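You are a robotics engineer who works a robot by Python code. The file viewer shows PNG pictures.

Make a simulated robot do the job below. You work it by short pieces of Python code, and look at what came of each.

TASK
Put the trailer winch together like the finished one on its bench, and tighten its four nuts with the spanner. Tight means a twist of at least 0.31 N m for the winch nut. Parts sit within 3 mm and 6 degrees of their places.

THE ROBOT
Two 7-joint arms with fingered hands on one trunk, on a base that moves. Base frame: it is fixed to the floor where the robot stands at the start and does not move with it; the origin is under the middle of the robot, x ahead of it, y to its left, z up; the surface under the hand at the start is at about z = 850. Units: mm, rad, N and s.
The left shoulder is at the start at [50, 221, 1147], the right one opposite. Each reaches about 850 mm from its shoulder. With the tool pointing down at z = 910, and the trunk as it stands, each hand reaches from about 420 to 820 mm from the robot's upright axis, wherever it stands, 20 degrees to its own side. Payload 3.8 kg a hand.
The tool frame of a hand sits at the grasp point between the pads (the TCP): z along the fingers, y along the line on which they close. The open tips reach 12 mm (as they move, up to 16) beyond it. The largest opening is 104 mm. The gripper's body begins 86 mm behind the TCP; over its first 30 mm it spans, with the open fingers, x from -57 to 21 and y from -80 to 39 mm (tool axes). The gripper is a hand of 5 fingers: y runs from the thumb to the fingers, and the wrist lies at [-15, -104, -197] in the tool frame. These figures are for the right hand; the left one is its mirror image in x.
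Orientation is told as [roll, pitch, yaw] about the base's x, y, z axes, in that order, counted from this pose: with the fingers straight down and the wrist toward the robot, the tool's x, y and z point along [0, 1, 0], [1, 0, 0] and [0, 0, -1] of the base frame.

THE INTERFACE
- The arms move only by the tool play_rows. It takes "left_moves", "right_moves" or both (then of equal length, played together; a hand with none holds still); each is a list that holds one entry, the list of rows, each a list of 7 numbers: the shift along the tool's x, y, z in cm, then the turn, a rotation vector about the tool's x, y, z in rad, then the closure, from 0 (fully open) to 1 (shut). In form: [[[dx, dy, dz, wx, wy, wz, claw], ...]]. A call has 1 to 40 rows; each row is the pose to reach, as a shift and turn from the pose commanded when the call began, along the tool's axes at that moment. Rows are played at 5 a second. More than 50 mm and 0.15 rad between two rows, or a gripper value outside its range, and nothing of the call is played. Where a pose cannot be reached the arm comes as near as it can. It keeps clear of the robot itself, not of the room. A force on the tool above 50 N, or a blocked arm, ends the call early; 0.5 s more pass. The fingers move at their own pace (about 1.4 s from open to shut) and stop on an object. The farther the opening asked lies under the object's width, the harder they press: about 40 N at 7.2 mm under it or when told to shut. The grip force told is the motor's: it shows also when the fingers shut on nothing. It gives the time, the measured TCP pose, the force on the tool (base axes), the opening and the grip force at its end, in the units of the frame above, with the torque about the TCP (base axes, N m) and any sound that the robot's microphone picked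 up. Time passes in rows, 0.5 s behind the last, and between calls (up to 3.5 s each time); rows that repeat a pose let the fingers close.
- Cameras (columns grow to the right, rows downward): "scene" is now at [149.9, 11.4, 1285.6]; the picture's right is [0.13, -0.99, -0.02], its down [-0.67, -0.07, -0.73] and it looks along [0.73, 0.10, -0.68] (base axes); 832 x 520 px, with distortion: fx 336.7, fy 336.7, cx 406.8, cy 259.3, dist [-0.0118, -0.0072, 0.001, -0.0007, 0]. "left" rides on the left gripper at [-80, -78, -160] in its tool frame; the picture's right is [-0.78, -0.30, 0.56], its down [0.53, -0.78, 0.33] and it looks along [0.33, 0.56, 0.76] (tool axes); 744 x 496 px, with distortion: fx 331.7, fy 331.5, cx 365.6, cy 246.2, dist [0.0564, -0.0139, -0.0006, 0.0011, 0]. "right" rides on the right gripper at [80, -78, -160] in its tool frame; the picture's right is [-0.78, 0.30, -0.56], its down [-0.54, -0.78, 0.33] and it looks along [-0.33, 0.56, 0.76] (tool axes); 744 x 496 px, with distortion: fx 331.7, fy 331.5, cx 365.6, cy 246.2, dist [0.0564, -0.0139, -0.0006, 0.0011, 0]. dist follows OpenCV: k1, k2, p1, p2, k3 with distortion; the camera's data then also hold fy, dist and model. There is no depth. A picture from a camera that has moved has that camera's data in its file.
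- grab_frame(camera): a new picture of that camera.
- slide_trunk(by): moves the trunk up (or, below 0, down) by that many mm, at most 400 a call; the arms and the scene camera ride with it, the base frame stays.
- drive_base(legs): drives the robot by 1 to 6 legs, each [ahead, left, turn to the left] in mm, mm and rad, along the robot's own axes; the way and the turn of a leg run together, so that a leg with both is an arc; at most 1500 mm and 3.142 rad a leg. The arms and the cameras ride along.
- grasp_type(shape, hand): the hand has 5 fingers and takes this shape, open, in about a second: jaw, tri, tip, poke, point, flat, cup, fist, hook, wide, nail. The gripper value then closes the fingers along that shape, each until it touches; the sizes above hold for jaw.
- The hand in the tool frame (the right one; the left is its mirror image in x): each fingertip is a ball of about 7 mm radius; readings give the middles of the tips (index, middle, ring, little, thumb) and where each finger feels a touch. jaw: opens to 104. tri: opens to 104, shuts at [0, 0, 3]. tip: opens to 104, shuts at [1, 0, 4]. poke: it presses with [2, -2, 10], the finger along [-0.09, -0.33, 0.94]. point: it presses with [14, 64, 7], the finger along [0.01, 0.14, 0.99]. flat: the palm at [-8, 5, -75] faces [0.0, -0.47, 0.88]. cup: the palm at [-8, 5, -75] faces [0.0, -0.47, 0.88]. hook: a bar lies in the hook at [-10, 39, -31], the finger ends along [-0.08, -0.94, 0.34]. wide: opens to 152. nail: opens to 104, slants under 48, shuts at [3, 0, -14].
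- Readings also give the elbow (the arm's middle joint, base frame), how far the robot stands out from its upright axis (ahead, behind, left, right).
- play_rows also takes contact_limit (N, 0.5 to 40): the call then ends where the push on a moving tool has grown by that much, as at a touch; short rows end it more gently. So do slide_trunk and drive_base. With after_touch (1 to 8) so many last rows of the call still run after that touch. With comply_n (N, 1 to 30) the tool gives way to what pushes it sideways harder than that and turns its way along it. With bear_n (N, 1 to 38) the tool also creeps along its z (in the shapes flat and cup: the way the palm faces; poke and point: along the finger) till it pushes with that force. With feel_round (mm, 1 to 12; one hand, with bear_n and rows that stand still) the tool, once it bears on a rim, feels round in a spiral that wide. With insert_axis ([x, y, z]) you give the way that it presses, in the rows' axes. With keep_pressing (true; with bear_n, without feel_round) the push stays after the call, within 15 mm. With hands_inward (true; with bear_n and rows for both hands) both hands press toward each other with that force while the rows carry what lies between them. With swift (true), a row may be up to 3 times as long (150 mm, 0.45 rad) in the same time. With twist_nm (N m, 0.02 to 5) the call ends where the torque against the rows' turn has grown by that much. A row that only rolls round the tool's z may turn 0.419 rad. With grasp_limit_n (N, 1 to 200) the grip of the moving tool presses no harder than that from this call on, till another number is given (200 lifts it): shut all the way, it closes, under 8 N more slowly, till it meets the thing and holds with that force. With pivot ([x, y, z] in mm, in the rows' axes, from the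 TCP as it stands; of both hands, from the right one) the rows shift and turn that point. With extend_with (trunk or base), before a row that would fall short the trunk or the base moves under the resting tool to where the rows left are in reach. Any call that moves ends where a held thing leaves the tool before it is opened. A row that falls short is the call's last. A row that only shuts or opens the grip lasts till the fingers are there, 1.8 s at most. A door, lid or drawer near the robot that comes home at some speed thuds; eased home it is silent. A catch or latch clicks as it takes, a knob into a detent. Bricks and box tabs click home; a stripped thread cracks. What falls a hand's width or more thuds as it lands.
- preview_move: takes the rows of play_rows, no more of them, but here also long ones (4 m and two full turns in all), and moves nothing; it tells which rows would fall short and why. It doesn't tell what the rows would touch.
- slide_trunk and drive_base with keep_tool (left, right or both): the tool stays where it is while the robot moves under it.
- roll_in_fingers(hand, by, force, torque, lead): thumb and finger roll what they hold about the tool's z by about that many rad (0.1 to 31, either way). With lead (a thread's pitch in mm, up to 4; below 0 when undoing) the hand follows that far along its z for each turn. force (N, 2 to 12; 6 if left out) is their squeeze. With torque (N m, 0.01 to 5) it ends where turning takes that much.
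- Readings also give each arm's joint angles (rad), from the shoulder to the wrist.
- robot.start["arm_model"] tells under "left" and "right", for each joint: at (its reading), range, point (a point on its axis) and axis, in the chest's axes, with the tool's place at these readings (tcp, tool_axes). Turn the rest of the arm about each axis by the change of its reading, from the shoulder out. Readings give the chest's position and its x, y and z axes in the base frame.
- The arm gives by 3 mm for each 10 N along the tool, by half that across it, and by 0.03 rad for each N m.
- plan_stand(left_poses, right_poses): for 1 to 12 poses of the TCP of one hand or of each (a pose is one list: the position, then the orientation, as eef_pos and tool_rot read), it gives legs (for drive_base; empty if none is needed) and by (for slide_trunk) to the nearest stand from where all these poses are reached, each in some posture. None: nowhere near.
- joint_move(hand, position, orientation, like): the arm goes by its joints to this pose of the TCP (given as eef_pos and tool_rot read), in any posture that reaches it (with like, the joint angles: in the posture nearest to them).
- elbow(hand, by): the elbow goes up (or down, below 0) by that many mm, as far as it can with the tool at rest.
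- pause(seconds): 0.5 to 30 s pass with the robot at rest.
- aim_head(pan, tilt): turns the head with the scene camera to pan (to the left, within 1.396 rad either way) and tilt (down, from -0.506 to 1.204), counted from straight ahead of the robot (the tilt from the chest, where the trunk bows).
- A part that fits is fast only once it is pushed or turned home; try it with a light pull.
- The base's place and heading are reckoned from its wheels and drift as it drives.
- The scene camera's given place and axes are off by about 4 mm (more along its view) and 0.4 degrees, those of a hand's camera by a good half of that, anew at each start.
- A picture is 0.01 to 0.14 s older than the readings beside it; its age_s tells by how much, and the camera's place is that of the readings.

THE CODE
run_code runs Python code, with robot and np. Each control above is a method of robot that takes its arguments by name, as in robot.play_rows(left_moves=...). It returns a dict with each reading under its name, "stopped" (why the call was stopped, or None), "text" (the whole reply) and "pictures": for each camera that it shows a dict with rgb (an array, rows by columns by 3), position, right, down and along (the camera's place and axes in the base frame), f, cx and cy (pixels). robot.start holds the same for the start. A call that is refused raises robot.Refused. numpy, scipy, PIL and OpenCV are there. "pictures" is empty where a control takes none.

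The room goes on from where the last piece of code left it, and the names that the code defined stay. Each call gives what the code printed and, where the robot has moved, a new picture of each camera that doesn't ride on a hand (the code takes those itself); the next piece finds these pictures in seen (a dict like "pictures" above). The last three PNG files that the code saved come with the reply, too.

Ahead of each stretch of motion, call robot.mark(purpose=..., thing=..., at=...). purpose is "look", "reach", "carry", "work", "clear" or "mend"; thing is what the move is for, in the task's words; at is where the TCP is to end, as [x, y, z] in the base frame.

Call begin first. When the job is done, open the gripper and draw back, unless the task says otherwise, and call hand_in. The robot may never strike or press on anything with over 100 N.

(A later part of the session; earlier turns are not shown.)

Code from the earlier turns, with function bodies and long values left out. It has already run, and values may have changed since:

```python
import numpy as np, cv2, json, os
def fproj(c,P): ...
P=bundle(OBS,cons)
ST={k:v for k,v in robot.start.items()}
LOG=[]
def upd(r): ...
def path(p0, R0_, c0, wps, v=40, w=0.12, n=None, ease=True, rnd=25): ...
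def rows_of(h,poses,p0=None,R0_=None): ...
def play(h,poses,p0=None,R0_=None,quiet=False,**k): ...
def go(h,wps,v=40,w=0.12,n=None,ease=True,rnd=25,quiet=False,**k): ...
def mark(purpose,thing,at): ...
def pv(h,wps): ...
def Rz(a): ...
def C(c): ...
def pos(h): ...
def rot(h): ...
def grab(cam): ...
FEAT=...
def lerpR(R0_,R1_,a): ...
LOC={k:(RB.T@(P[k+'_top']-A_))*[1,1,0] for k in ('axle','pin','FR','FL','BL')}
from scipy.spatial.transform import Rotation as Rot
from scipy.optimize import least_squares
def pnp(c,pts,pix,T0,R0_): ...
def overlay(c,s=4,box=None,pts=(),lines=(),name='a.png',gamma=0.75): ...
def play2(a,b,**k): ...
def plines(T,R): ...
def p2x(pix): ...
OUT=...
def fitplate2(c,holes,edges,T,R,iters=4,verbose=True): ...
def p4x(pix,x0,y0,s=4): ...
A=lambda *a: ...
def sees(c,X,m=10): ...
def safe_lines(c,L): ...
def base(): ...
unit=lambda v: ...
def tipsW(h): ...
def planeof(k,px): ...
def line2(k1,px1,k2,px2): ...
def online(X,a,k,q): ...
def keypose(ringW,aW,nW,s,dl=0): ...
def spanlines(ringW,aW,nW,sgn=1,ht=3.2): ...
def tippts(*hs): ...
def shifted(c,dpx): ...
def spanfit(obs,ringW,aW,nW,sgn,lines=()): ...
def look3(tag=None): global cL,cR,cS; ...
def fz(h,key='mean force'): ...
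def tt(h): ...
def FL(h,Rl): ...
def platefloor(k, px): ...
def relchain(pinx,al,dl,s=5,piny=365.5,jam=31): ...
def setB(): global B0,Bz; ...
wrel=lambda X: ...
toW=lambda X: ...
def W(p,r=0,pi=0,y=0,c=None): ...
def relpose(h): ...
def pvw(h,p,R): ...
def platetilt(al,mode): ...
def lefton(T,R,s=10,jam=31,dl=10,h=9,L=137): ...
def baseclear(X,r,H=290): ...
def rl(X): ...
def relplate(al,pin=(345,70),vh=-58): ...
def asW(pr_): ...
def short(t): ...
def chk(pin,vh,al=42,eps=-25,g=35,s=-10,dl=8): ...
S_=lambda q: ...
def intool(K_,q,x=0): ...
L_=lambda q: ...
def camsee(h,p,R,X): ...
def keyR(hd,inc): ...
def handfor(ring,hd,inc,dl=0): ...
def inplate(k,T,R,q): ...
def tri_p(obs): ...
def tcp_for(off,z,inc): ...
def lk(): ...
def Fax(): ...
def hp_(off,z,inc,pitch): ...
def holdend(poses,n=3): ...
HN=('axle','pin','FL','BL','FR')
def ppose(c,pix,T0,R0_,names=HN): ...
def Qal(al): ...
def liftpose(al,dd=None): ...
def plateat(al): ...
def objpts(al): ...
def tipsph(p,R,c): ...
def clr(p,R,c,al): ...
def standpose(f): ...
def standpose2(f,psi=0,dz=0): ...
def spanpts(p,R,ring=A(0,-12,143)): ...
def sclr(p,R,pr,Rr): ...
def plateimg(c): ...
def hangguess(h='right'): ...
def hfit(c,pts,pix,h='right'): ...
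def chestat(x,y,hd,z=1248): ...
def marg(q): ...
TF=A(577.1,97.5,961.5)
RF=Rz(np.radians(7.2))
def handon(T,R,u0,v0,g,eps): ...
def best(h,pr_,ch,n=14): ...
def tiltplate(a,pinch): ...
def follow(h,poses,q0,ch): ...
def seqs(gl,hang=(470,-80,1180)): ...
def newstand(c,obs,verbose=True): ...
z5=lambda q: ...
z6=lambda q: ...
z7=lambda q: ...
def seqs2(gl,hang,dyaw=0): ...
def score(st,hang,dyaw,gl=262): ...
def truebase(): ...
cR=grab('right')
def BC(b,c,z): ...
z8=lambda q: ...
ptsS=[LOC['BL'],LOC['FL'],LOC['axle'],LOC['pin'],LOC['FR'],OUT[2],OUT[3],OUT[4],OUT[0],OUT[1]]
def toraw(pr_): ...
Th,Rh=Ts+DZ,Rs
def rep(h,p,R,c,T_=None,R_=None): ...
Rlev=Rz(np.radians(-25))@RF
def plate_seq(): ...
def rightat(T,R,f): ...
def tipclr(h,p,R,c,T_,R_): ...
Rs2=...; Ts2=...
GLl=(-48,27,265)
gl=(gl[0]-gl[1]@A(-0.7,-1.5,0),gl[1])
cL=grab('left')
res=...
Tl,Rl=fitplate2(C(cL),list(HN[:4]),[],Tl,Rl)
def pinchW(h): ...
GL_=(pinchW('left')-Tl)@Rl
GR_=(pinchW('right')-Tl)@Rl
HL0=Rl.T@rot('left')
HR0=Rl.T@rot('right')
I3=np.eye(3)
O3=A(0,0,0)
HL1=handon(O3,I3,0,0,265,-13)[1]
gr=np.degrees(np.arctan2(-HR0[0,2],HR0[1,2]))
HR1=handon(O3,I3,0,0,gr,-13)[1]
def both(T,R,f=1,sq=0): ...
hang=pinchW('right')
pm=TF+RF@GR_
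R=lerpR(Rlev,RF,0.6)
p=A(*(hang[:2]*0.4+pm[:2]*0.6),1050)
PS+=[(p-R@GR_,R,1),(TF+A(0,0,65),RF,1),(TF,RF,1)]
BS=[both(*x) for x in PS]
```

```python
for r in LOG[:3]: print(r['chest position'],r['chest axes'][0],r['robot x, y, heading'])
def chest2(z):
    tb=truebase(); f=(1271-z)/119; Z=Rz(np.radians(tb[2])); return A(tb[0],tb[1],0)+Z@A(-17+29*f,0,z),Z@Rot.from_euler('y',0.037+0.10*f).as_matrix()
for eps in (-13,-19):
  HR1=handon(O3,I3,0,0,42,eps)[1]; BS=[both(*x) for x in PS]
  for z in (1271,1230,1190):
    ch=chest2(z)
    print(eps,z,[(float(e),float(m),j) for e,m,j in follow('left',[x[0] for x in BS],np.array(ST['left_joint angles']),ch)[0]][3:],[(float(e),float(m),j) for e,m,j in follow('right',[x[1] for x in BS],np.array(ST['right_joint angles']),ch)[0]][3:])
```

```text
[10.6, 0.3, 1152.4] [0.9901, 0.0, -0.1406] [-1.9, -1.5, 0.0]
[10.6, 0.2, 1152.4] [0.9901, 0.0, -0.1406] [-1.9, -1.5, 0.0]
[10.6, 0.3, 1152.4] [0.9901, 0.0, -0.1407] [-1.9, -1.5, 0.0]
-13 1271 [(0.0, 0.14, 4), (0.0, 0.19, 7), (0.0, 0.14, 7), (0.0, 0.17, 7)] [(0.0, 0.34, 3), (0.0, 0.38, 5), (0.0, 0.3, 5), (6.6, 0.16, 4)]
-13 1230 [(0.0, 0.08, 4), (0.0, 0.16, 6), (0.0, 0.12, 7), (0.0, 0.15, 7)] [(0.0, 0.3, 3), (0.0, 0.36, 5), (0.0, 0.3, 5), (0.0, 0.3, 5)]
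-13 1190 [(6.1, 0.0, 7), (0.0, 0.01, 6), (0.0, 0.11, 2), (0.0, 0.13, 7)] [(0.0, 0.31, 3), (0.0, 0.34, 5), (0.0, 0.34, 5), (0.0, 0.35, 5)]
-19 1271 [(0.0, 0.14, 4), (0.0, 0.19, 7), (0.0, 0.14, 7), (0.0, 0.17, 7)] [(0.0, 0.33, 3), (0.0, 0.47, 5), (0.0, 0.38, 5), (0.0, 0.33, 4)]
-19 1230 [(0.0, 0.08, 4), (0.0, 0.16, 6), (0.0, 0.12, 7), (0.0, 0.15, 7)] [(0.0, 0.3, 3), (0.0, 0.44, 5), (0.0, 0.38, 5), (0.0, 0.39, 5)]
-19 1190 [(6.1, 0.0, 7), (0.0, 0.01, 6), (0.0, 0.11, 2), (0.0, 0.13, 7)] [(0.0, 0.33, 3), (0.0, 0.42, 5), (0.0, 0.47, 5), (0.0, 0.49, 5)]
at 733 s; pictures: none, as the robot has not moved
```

```python
HR1=handon(O3,I3,0,0,42.5,-19)[1]
def interp_plate(K,n):
    # K: list of (pinch pos, R, f); smooth, eased
    p0,R0_,f0=K[0]; ps=path(p0,R0_,f0,K[1:],v=40,w=0.12,n=n,rnd=25); return ps
K=[(hang,Rl,0)]+[(T+R@GR_,R,f) for T,R,f in PS[:4]]
ps=interp_plate(K,27)
BS=[both(p-R@GR_,R,f,sq=3*min(1,f*3)) for p,R,f in ps]
a=holdend([(*x[0],1) for x in BS],3); b=holdend([(*x[1],1) for x in BS],3)
t=play2(a,b,dry=True); print(t[:300])
if t.startswith('every'):
    mark('mend','top plate',BS[-1][1][0]); play2(a,b); Tn,Rn=ps[-1][0]-ps[-1][1]@GR_,ps[-1][1]
    look3(); overlay(C(cL),2,None,lines=safe_lines(cL,plines(Tn,Rn)),pts=tippts('left','right'),name='l.png'); overlay(C(cR),2,None,lines=safe_lines(cR,plines(Tn,Rn)),pts=tippts('left','right'),name='r.png'); overlay(C(cS),4,(380,180,700,440),lines=plines(Tn,Rn),pts=tippts('left','right'),name='s.png')
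    print(ST['left_joint angles'],ST['right_joint angles'])
```

```text
every row is in reach
left fingertips at the last pose, as now bent (base frame): [[477.0, 20.0, 1047.0], [468.0, 3.0, 1048.0], [408.0, 11.0, 1075.0], [399.0, 3.0, 1076.0], [475.0, 12.0, 1062.0]]
right fingertips at the last pose, as now bent (base frame): [[546.0, -110.0, 1047.0], [532.0, -118.0, 1
left t 739.4 pos [470.1, 12.1, 1054.5] rot [ -0.3  77.2 157.7] F [-0.3, 1.0, -0.1] T [0.0, 0.01, -0.02] w 0.0 g 13.8 stopped None
   | left_mean force: [-0.05, 0.58, 0.03]
   | left_touch: [[-8.2, 2.1, 2.9], [9.2, 3.6, 2.7], -, -, [0.6, -2.4, 3.6]]
   | right_mean force: [-0.08, -0.74, -4.1]
   | right_touch: [[8.0, 3.4, 2.2], [-7.9, 3.6, 3.6], -, -, [0.5, -1.0, 4.0]]
   | left joints allow a turn about the tool's z of: [5.585, -0.349]
   | right joints allow a turn about the tool's z of: [1.571, -1.047]
right t 739.4 pos [538.9, -116.0, 1055.8] rot [ -0.3  70.9 -64.7] F [-0.3, -0.4, -3.5] T [0.03, -0.01, 0.03] w 0.0 g 16.3 stopped None
   | left_mean force: [-0.05, 0.58, 0.03]
   | left_touch: [[-8.2, 2.1, 2.9], [9.2, 3.6, 2.7], -, -, [0.6, -2.4, 3.6]]
   | right_mean force: [-0.08, -0.74, -4.1]
   | right_touch: [[8.0, 3.4, 2.2], [-7.9, 3.6, 3.6], -, -, [0.5, -1.0, 4.0]]
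   | left joints allow a turn about the tool's z of: [5.585, -0.349]
   | right joints allow a turn about the tool's z of: [1.571, -1.047]
[0.141, 0.192, -0.466, 2.367, 0.422, -1.655, 3.019] [1.986, 1.255, -2.159, 2.016, 2.105, -0.96, 2.089]
at 739 s; pictures: scene, l.png, r.png, s.png
```

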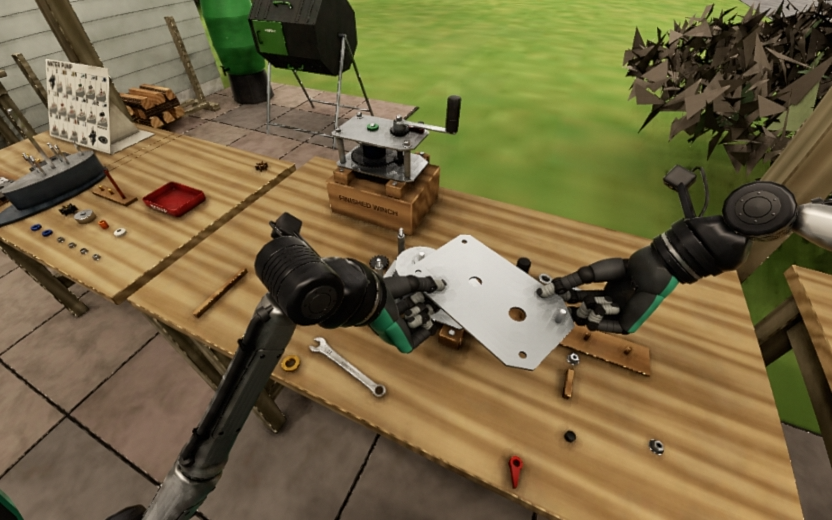

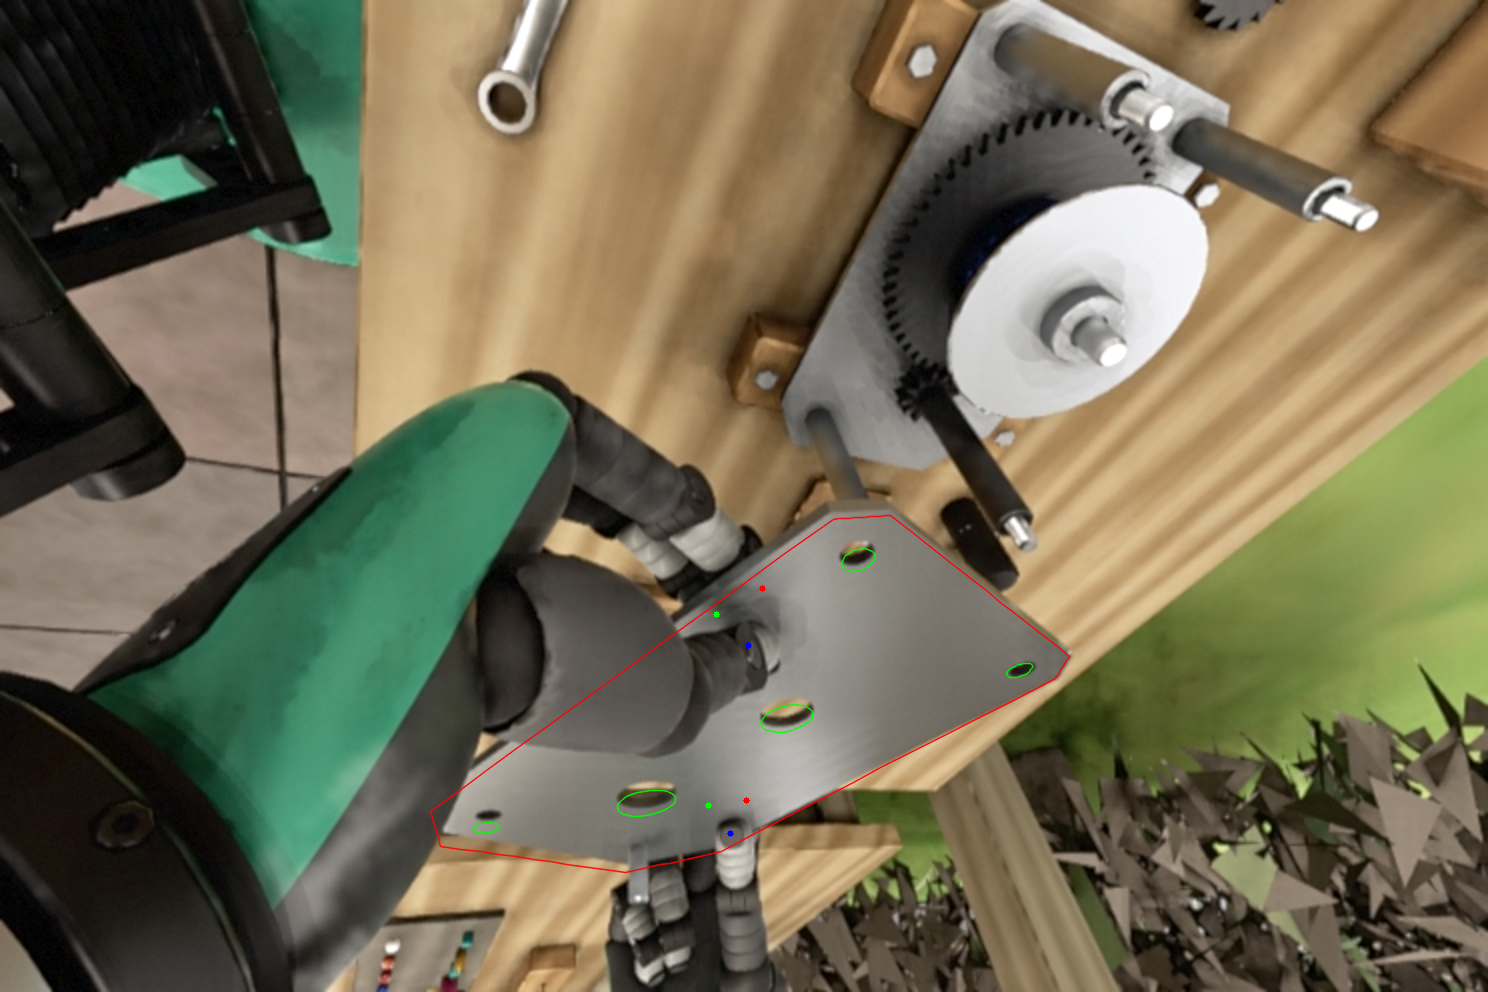

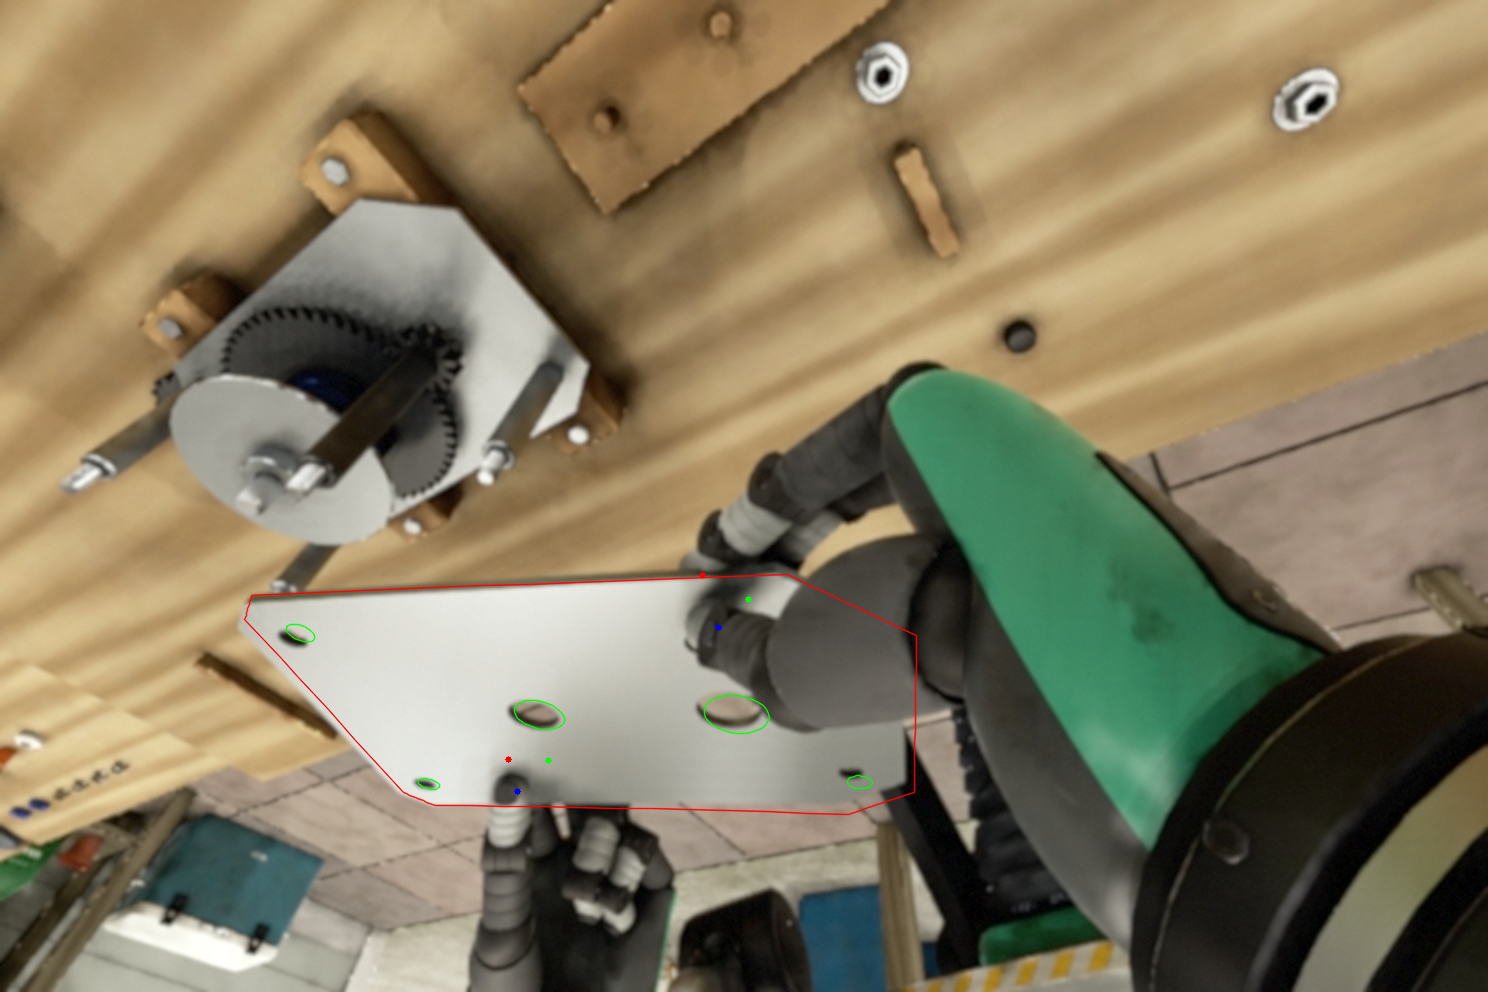

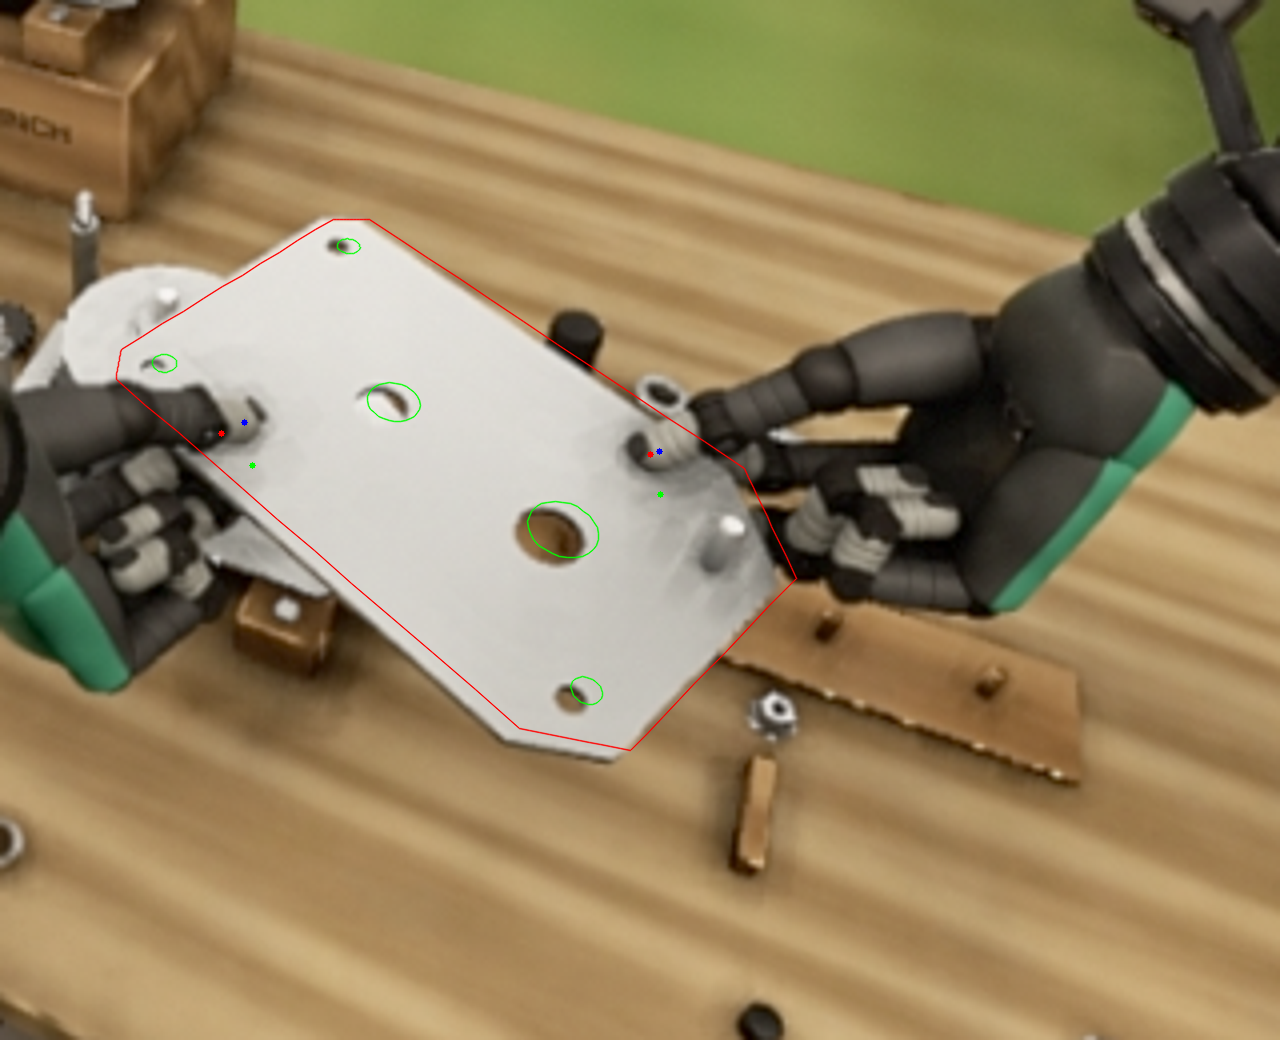

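```python
def camfix(c,obs,ps=(4,.012),verbose=True):
    pp=np.array([ps[0]]*3+[ps[1]]*3); X=np.array([P[o[0]] if isinstance(o[0],str) else o[0] for o in obs],float); Q=np.array([o[1] for o in obs],float)
    def f(x):
        c['d']=x*pp; return np.r_[x,((fproj(C(c),X)-Q)/.4).ravel()]
    s=least_squares(f,np.zeros(6),loss='soft_l1',f_scale=2); f(s.x)
    if verbose: print('cam',c['cam'],c['d'][:3].round(1),np.degrees(c['d'][3:]).round(2),'res',(fproj(C(c),X)-Q).round(1).tolist())
def pstate(T,R): return ((T-TF)@RF).round(1),Rot.from_matrix(RF.T@R).as_euler('xyz',degrees=True).round(2)
o2=lambda n,q:(n,p2x([q])[0])
TLr,RLr=pnp(C(cL),[LOC[n] for n in HN],p2x([(787,713),(647,797),(857,555),(1019,669),(488,816)]),Tn,Rn)[:2]; TLr,RLr=fitplate2(C(cL),list(HN),[],TLr,RLr)
TRr,RRr=pnp(C(cR),[LOC[n] for n in HN],p2x([(535,714),(730,710),(425,783),(294,638),(851,773)]),Tn,Rn)[:2]; TRr,RRr=fitplate2(C(cR),list(HN),[],TRr,RRr)
print('left tips',((tipsW('left')-TLr)@RLr).round(1)[[0,1,4]],'right tips',((tipsW('right')-TRr)@RRr).round(1)[[0,1,4]])
camfix(cL,[o2('boltFL',(921,61)),o2('FL_top',(1160,117)),o2('BL_top',(1365,217)),o2('axle_top',(1113,353)),o2('pin_top',(1027,541)),o2('boltFR',(766,379)),o2('boltBL',(1208,195)),o2('boltBR',(1006,438))])
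camfix(cR,[o2('boltBR',(335,172)),o2('boltBL',(169,328)),o2('BL_top',(70,485)),o2('pin_top',(295,487)),o2('FR_top',(486,478)),o2('boltFR',(578,436)),o2('boltFL',(413,526)),o2('axle_top',(250,503))])
TL,RL=pnp(C(cL),[LOC[n] for n in HN],p2x([(787,713),(647,797),(857,555),(1019,669),(488,816)]),Tn,Rn)[:2]; TL,RL=fitplate2(C(cL),list(HN),[],TL,RL)
TR,RR=pnp(C(cR),[LOC[n] for n in HN],p2x([(535,714),(730,710),(425,783),(294,638),(851,773)]),Tn,Rn)[:2]; TR,RR=fitplate2(C(cR),list(HN),[],TR,RR)
TS,RS=pnp(C(cS),[LOC[n] for n in HN]+[OUT[3],OUT[4]],p4x([(382,402),(550,535),(152,365),(339,246),(571,698),(613,757),(503,735)],380,180),Tn,Rn)[:2]
for x in ((TL,RL),(TR,RR),(TS,RS),(Tn,Rn)): print(pstate(*x),Rot.from_matrix(x[1]).as_euler('xyz',degrees=True).round(2))
print('tilt about line',[np.degrees(np.arcsin((R@np.cross(A(0,0,1),unit(GL_-GR_)))[2])).round(2) for R in (RL,RR,RS)])
```

```text
plate [ 495.33  -36.63 1056.44] [  1.02  -1.04 -17.48] rms 0.37 [('axle', 38), ('pin', 34), ('FL', 48), ('BL', 48), ('FR', 48)] []
plate [ 495.3   -34.26 1056.57] [  1.04  -1.05 -17.59] rms 0.29 [('axle', 48), ('pin', 39), ('FL', 48), ('BL', 48), ('FR', 48)] []
left tips [[-47.6  33.6  -9.4]
 [-49.5  16.7  -9.4]
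 [-47.   24.4   4.7]] right tips [[ 58.1 -72.   -8.6]
 [ 46.3 -84.   -8.7]
 [ 49.8 -76.6   4.6]]
cam left [ 0.  -1.1 -2.5] [-0.   -0.1  -0.17] res [[0.6, -0.2], [-0.7, -0.5], [0.2, 0.9], [-0.5, -0.1], [1.1, 1.8], [0.5, -0.1], [-0.5, -0.4], [-0.2, -0.2]]
cam right [ 0.9  0.8 -1. ] [ 0.08  0.16 -0.38] res [[0.5, -0.1], [1.1, -0.2], [-0.3, 0.2], [0.5, 1.2], [-0.5, -1.3], [-0.1, -0.8], [-0.1, -0.1], [-0.7, 0.6]]
plate [ 493.84  -34.6  1057.43] [  0.87  -0.92 -17.42] rms 0.37 [('axle', 38), ('pin', 34), ('FL', 48), ('BL', 48), ('FR', 48)] []
plate [ 494.1   -36.11 1057.5 ] [  1.13  -1.19 -17.21] rms 0.29 [('axle', 48), ('pin', 39), ('FL', 48), ('BL', 48), ('FR', 48)] []
(array([ -99.2, -120.6,   95.9]), array([  0.87,  -0.92, -24.62])) [  0.87  -0.92 -17.42]
(array([ -99.1, -122.2,   96. ]), array([  1.13,  -1.19, -24.41])) [  1.13  -1.19 -17.21]
(array([-100.9, -120.8,   96.8]), array([  0.48,  -0.56, -25.25])) [  0.48  -0.56 -18.05]
(array([ -97.6, -124. ,   96.2]), array([  0.,   0., -25.])) [  0.    0.  -17.8]
tilt about line [np.float64(-1.27), np.float64(-1.64), np.float64(-0.73)]
at 739 s; pictures: none, as the robot has not moved
```

```python
def meanpose(L):
    return np.mean([x[0] for x in L],0),Rot.from_matrix([x[1] for x in L]).mean().as_matrix()
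def carry(Tc,Rc,wps,n,hold_=2,dry=False,rnd=20,**k):
    # move both hands rigidly so the plate goes through wps [(T,R)]
    rel_={h:((pos(h)-Tc)@Rc,Rc.T@rot(h)) for h in('left','right')}
    ps=path(Tc,Rc,1,[(T,R,1) for T,R in wps],v=40,w=0.12,n=n,rnd=rnd)
    a,b=[holdend([(T+R@rel_[h][0],R@rel_[h][1],1) for T,R,_ in ps],hold_) for h in('left','right')]
    if dry: return a,b
    ra,rb=rows_of('left',a),rows_of('right',b)
    r=robot.play_rows(left_moves=[ra],right_moves=[rb],**k); upd(r)
    print('t',r['time'],'stopped',r.get('stopped'),'L',r['left_eef_pos'],r.get('left_mean force',r['left_wrist_force']),'R',r['right_eef_pos'],r.get('right_mean force',r['right_wrist_force']),'|',tt('left'),'|',tt('right'))
    for l in r['text'].split('\n'):
        if any(w in l for w in('sound','short','heard','click','thud')): print('  !',l)
    return r
Tc,Rc=meanpose([(TL,RL),(TR,RR),(TS,RS)])
W=[(TF+A(-12,-20,92),lerpR(Rc,RF,0.88)),(TF+A(0,0,80),RF),(TF+A(0,0,58),RF)]
a,b=carry(Tc,Rc,W,18,dry=True)
print([rep('left',*x) for x in a][::2],[rep('right',*x) for x in b][::2])
t=play2(a,b,dry=True); print(t[:200])
def lookall(T,R):
    look3(); overlay(C(cL),3,(200,200,600,480),lines=safe_lines(cL,plines(T,R)),pts=[(np.array([P[k] for k in FEAT if sees(cL,P[k])]),(0,0,255))],name='l.png'); overlay(C(cR),3,(80,150,480,440),lines=safe_lines(cR,plines(T,R)),pts=[(np.array([P[k] for k in FEAT if sees(cR,P[k])]),(0,0,255))],name='r.png'); overlay(C(cS),7,(350,200,520,350),lines=plines(T,R),pts=[(np.array([P[k] for k in FEAT]),(0,0,255))],name='s.png')
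if t.startswith('every'):
    mark('carry','top plate',b[-1][0]); carry(Tc,Rc,W,18); lookall(*W[-1]); print(ST['left_joint angles'],ST['right_joint angles'])
```

```text
[(162, 123), (162, 120), (161, 116), (160, 108), (160, 92), (159, 77), (155, 61), (143, 45), (128, 34), (125, 33)] [(167, 130), (166, 112), (166, 97), (165, 87), (165, 82), (164, 71), (160, 67), (148, 67), (132, 66), (129, 66)]
every row is in reach
left fingertips at the last pose, as now bent (base frame): [[542.0, 135.0, 1010.0], [543.0, 118.0, 1010.0], [479.0, 99.0, 1037.0], [476.0, 87.0, 1040.0], [545.0, 126.0, 1024.0]]
t 744.0 stopped None L [540.3, 126.5, 1017.7] [0.25, -0.19, 0.19] R [657.1, 39.4, 1019.7] [0.07, -0.12, -3.41] | [-7.4, 2.0, 4.1] [9.9, 2.0, 2.1] [-0.3, -2.0, 3.8] | [8.9, 3.1, 2.9] [-9.1, 4.1, 2.1] [0.7, -1.3, 3.5]
[0.173, -0.087, -0.264, 2.07, 0.059, -1.548, 3.007] [1.522, 0.19, -1.876, 0.414, 2.414, -1.531, 1.302]
at 744 s; pictures: scene, l.png, r.png, s.png
```

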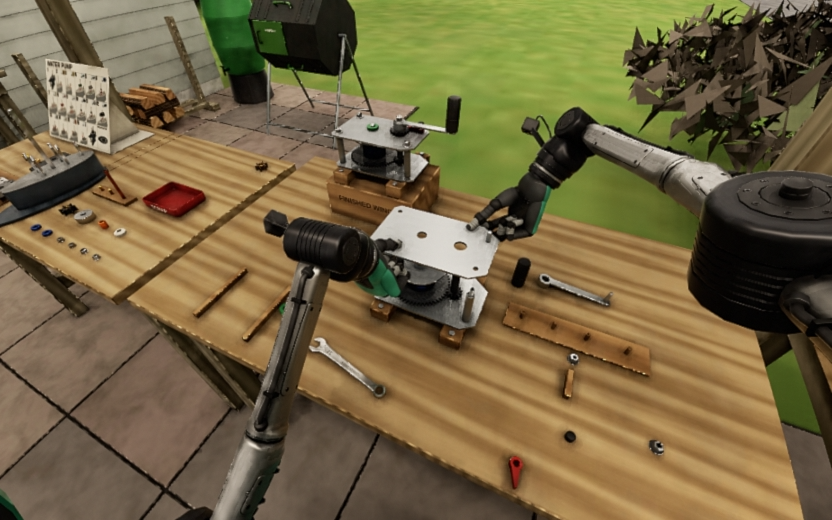

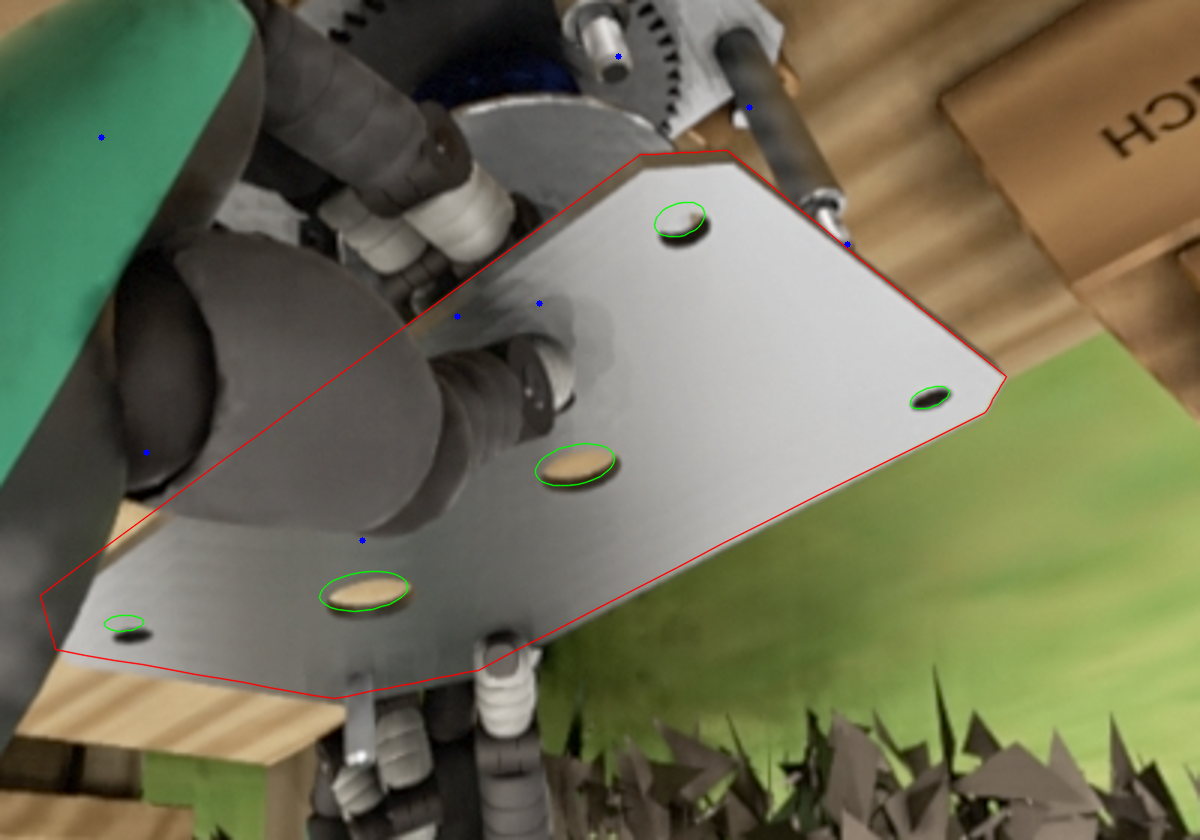

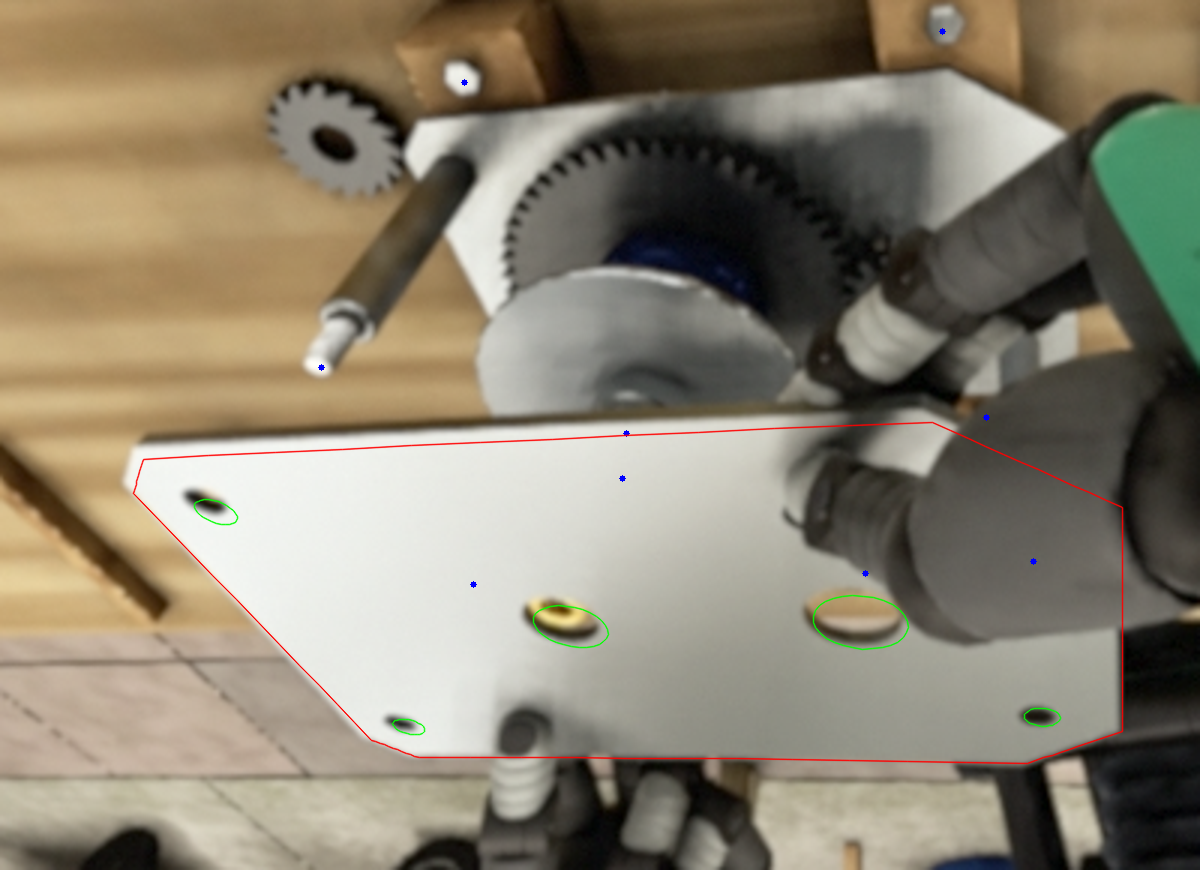

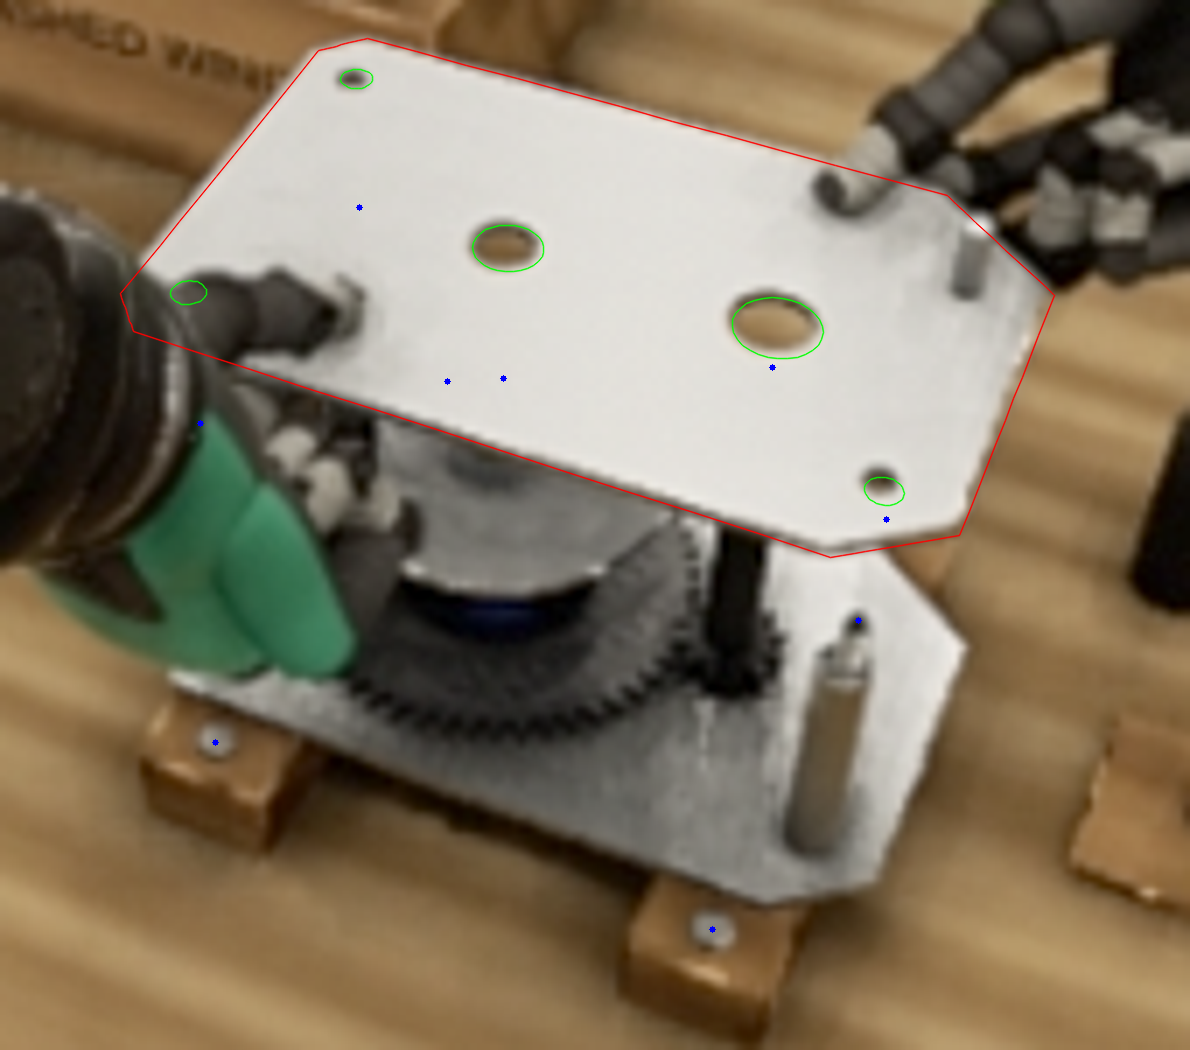

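```python
import io,contextlib
def qfit(c,T,R,holes,edges=(),pix=None):
    with contextlib.redirect_stdout(io.StringIO()):
        if pix is not None: T,R,_=pnp(C(c),[LOC[n] for n in holes],pix,T,R)
        T,R=fitplate2(C(c),list(holes),list(edges),T,R,iters=4)
    return [(n,fproj(C(c),T+R@LOC[n])[0]) for n in holes],(T,R)
def joint(items,T0,R0_,verbose=True):
    # items: (cam, [(hole,px)], [(feature,px)], prior(mm,rad), sigma px)
    def f(x):
        R=Rot.from_rotvec(x[3:6]*.01).as_matrix()@R0_; T=T0+x[:3]; res=[]
        for i,(c,hs,fs,pr,sg) in enumerate(items):
            d=x[6+6*i:12+6*i]; c['d']=d*np.array([pr[0]]*3+[pr[1]]*3); k=C(c); res.append(d)
            res.append(((fproj(k,np.array([T+R@(LOC[n] if isinstance(n,str) else n) for n,q in hs]))-np.array([q for n,q in hs]))/sg).ravel())
            if fs: res.append(((fproj(k,np.array([P[n] if isinstance(n,str) else n for n,q in fs],float))-np.array([q for n,q in fs]))/sg).ravel())
        return np.concatenate(res)
    s=least_squares(f,np.zeros(6+6*len(items)),loss='soft_l1',f_scale=2); f(s.x)
    T=T0+s.x[:3]; R=Rot.from_rotvec(s.x[3:6]*.01).as_matrix()@R0_
    if verbose:
        cov=np.linalg.inv(s.jac.T@s.jac); print('plate',pstate(T,R),'sd',np.sqrt(np.diag(cov))[:6].round(2),'maxres',np.abs(s.fun).max().round(1),'chi',(s.fun**2).sum().round(1),len(s.fun))
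        for k in('FR','FL','BL'): print(' ',k,((T+R@LOC[k]-A(0,0,4)-P[k+'_top'])@RF).round(2),end='')
        print('  post',((T+R@LOC['pin']-A(0,0,4)-P['pin_top'])@RF).round(2))
    return T,R
zl=lambda q:p4x([q],200,200,3)[0]; zr=lambda q:p4x([q],80,150,3)[0]; zs=lambda q:p4x([q],350,200,7)[0]
T0_,R0_=W[-1]
hL,_=qfit(cL,T0_,R0_,HN,pix=[zl(q) for q in[(580,469),(369,597),(685,229),(931,399),(132,635)]])
hR,_=qfit(cR,T0_,R0_,HN,pix=[zr(q) for q in[(561,617),(855,616),(401,723),(205,502),(1038,716)]])
hS,_=qfit(cS,T0_,R0_,('axle','pin','BL','FR'),[(0,0.05,0.6),(4,0.05,0.6),(2,0.3,0.9),(3,.1,.9)],pix=[zs(q) for q in[(505,244),(774,322),(354,77),(880,482)]])
fL=[('FL_top',zl((616,70)))]; fR=[('BL_top',zr((319,364))),('boltBL',zr((462,76))),('boltBR',zr((944,23)))]; fS=[('FR_top',zs((857,622))),('boltFL',zs((216,741))),('boltFR',zs((713,930)))]
Tc,Rc=joint([(cL,hL,fL,(3,.008),.4),(cR,hR,fR,(3,.008),.4),(cS,hS,fS,(1,.002),.3)],T0_,R0_)
overlay(C(cL),2,None,pts=[(np.array([P[k] for k in P if sees(cL,P[k])]),(0,0,255))],name='l.png')
```

```text
plate (array([ 1.1,  2. , 57.8]), array([-0.49,  0.85,  0.34])) sd [0.29 0.25 0.29 0.27 0.46 0.25] maxres 1.0 chi 7.6 60
  FR [ 1.74  1.83 42.52]  FL [ 0.82  1.79 41.31]  BL [ 0.81  2.28 39.78]  post [1.53 2.05 9.61]
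at 744 s; pictures: l.png
```

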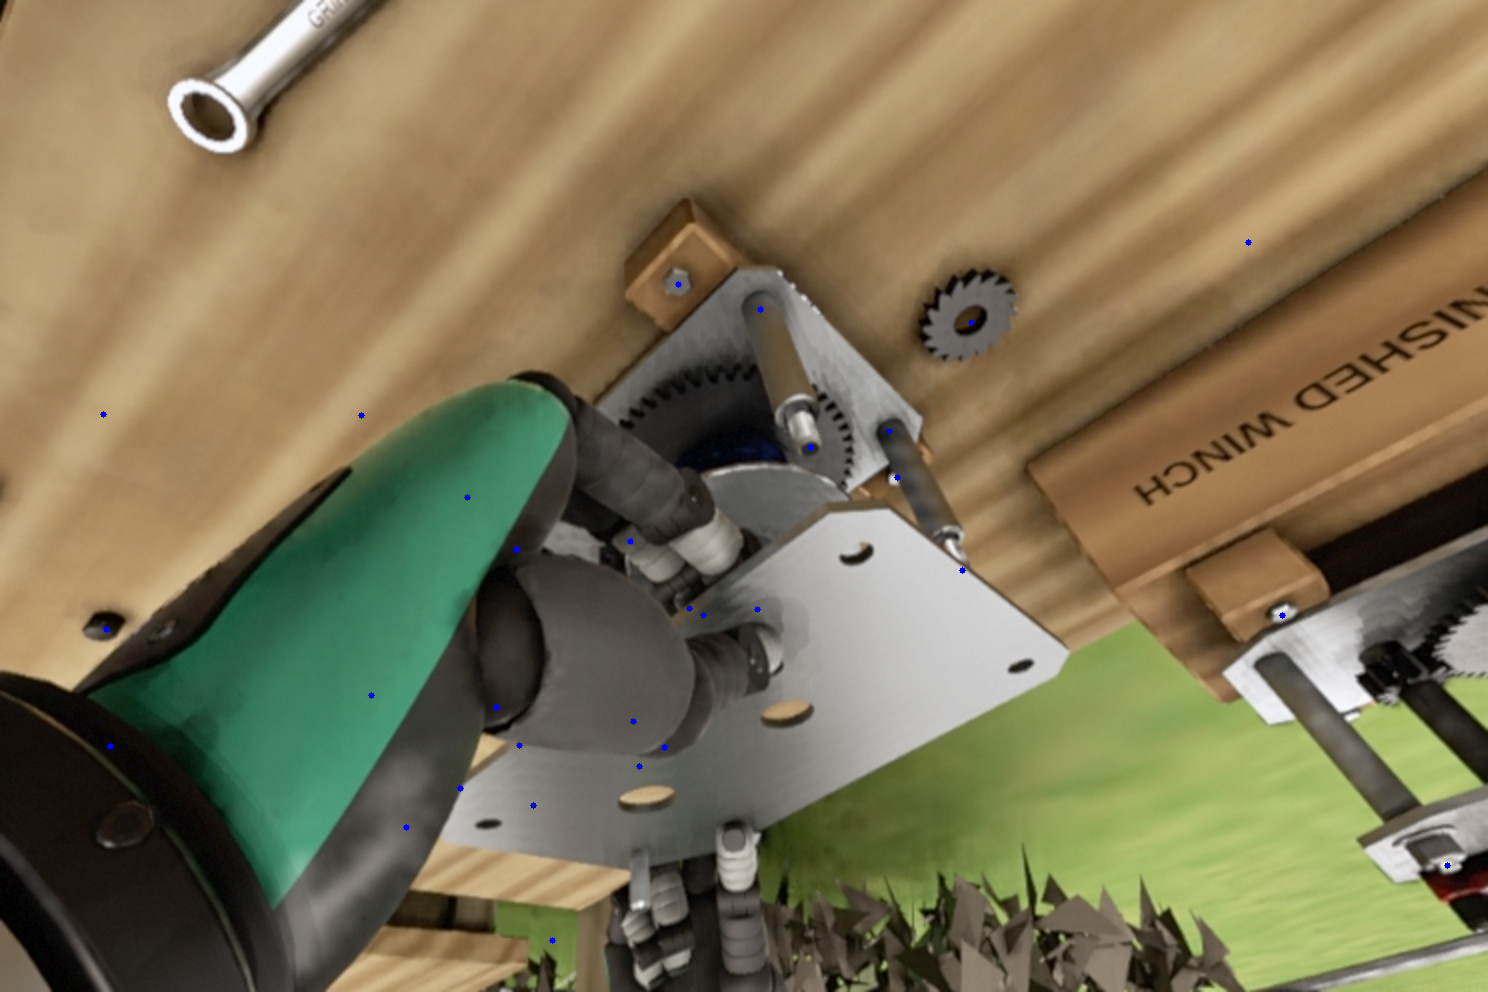

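```python
a,b=carry(Tc,Rc,[(TF+A(0,0,48),RF),(TF-A(0,0,4),RF)],10,dry=True); print(play2(a,b,dry=True)[:300].split('\nleft f')[0])
W=[(TF+A(0,0,48),RF),(TF+A(0,0,19.5),RF)]
mark('carry','top plate',pos('right')-A(0,0,38))
carry(Tc,Rc,W,11,rnd=4,contact_limit=6); lookall(*W[-1]); print(ST['left_joint angles'],ST['right_joint angles'])
```

```text
every row is in reach
t 746.8 stopped None L [540.3, 123.7, 979.2] [-0.22, -0.03, -0.21] R [655.4, 36.1, 980.0] [0.5, -0.8, -3.35] | [-8.5, 2.2, 4.1] [8.1, 2.2, 1.9] [-0.1, -2.2, 3.8] | [9.4, 3.4, 3.0] [-9.0, 3.4, 1.8] [-0.3, -1.2, 3.8]
[0.101, -0.044, -0.283, 2.028, 0.072, -1.408, 3.011] [1.456, 0.183, -1.862, 0.393, 2.386, -1.473, 1.258]
at 747 s; pictures: scene, l.png, r.png, s.png
```

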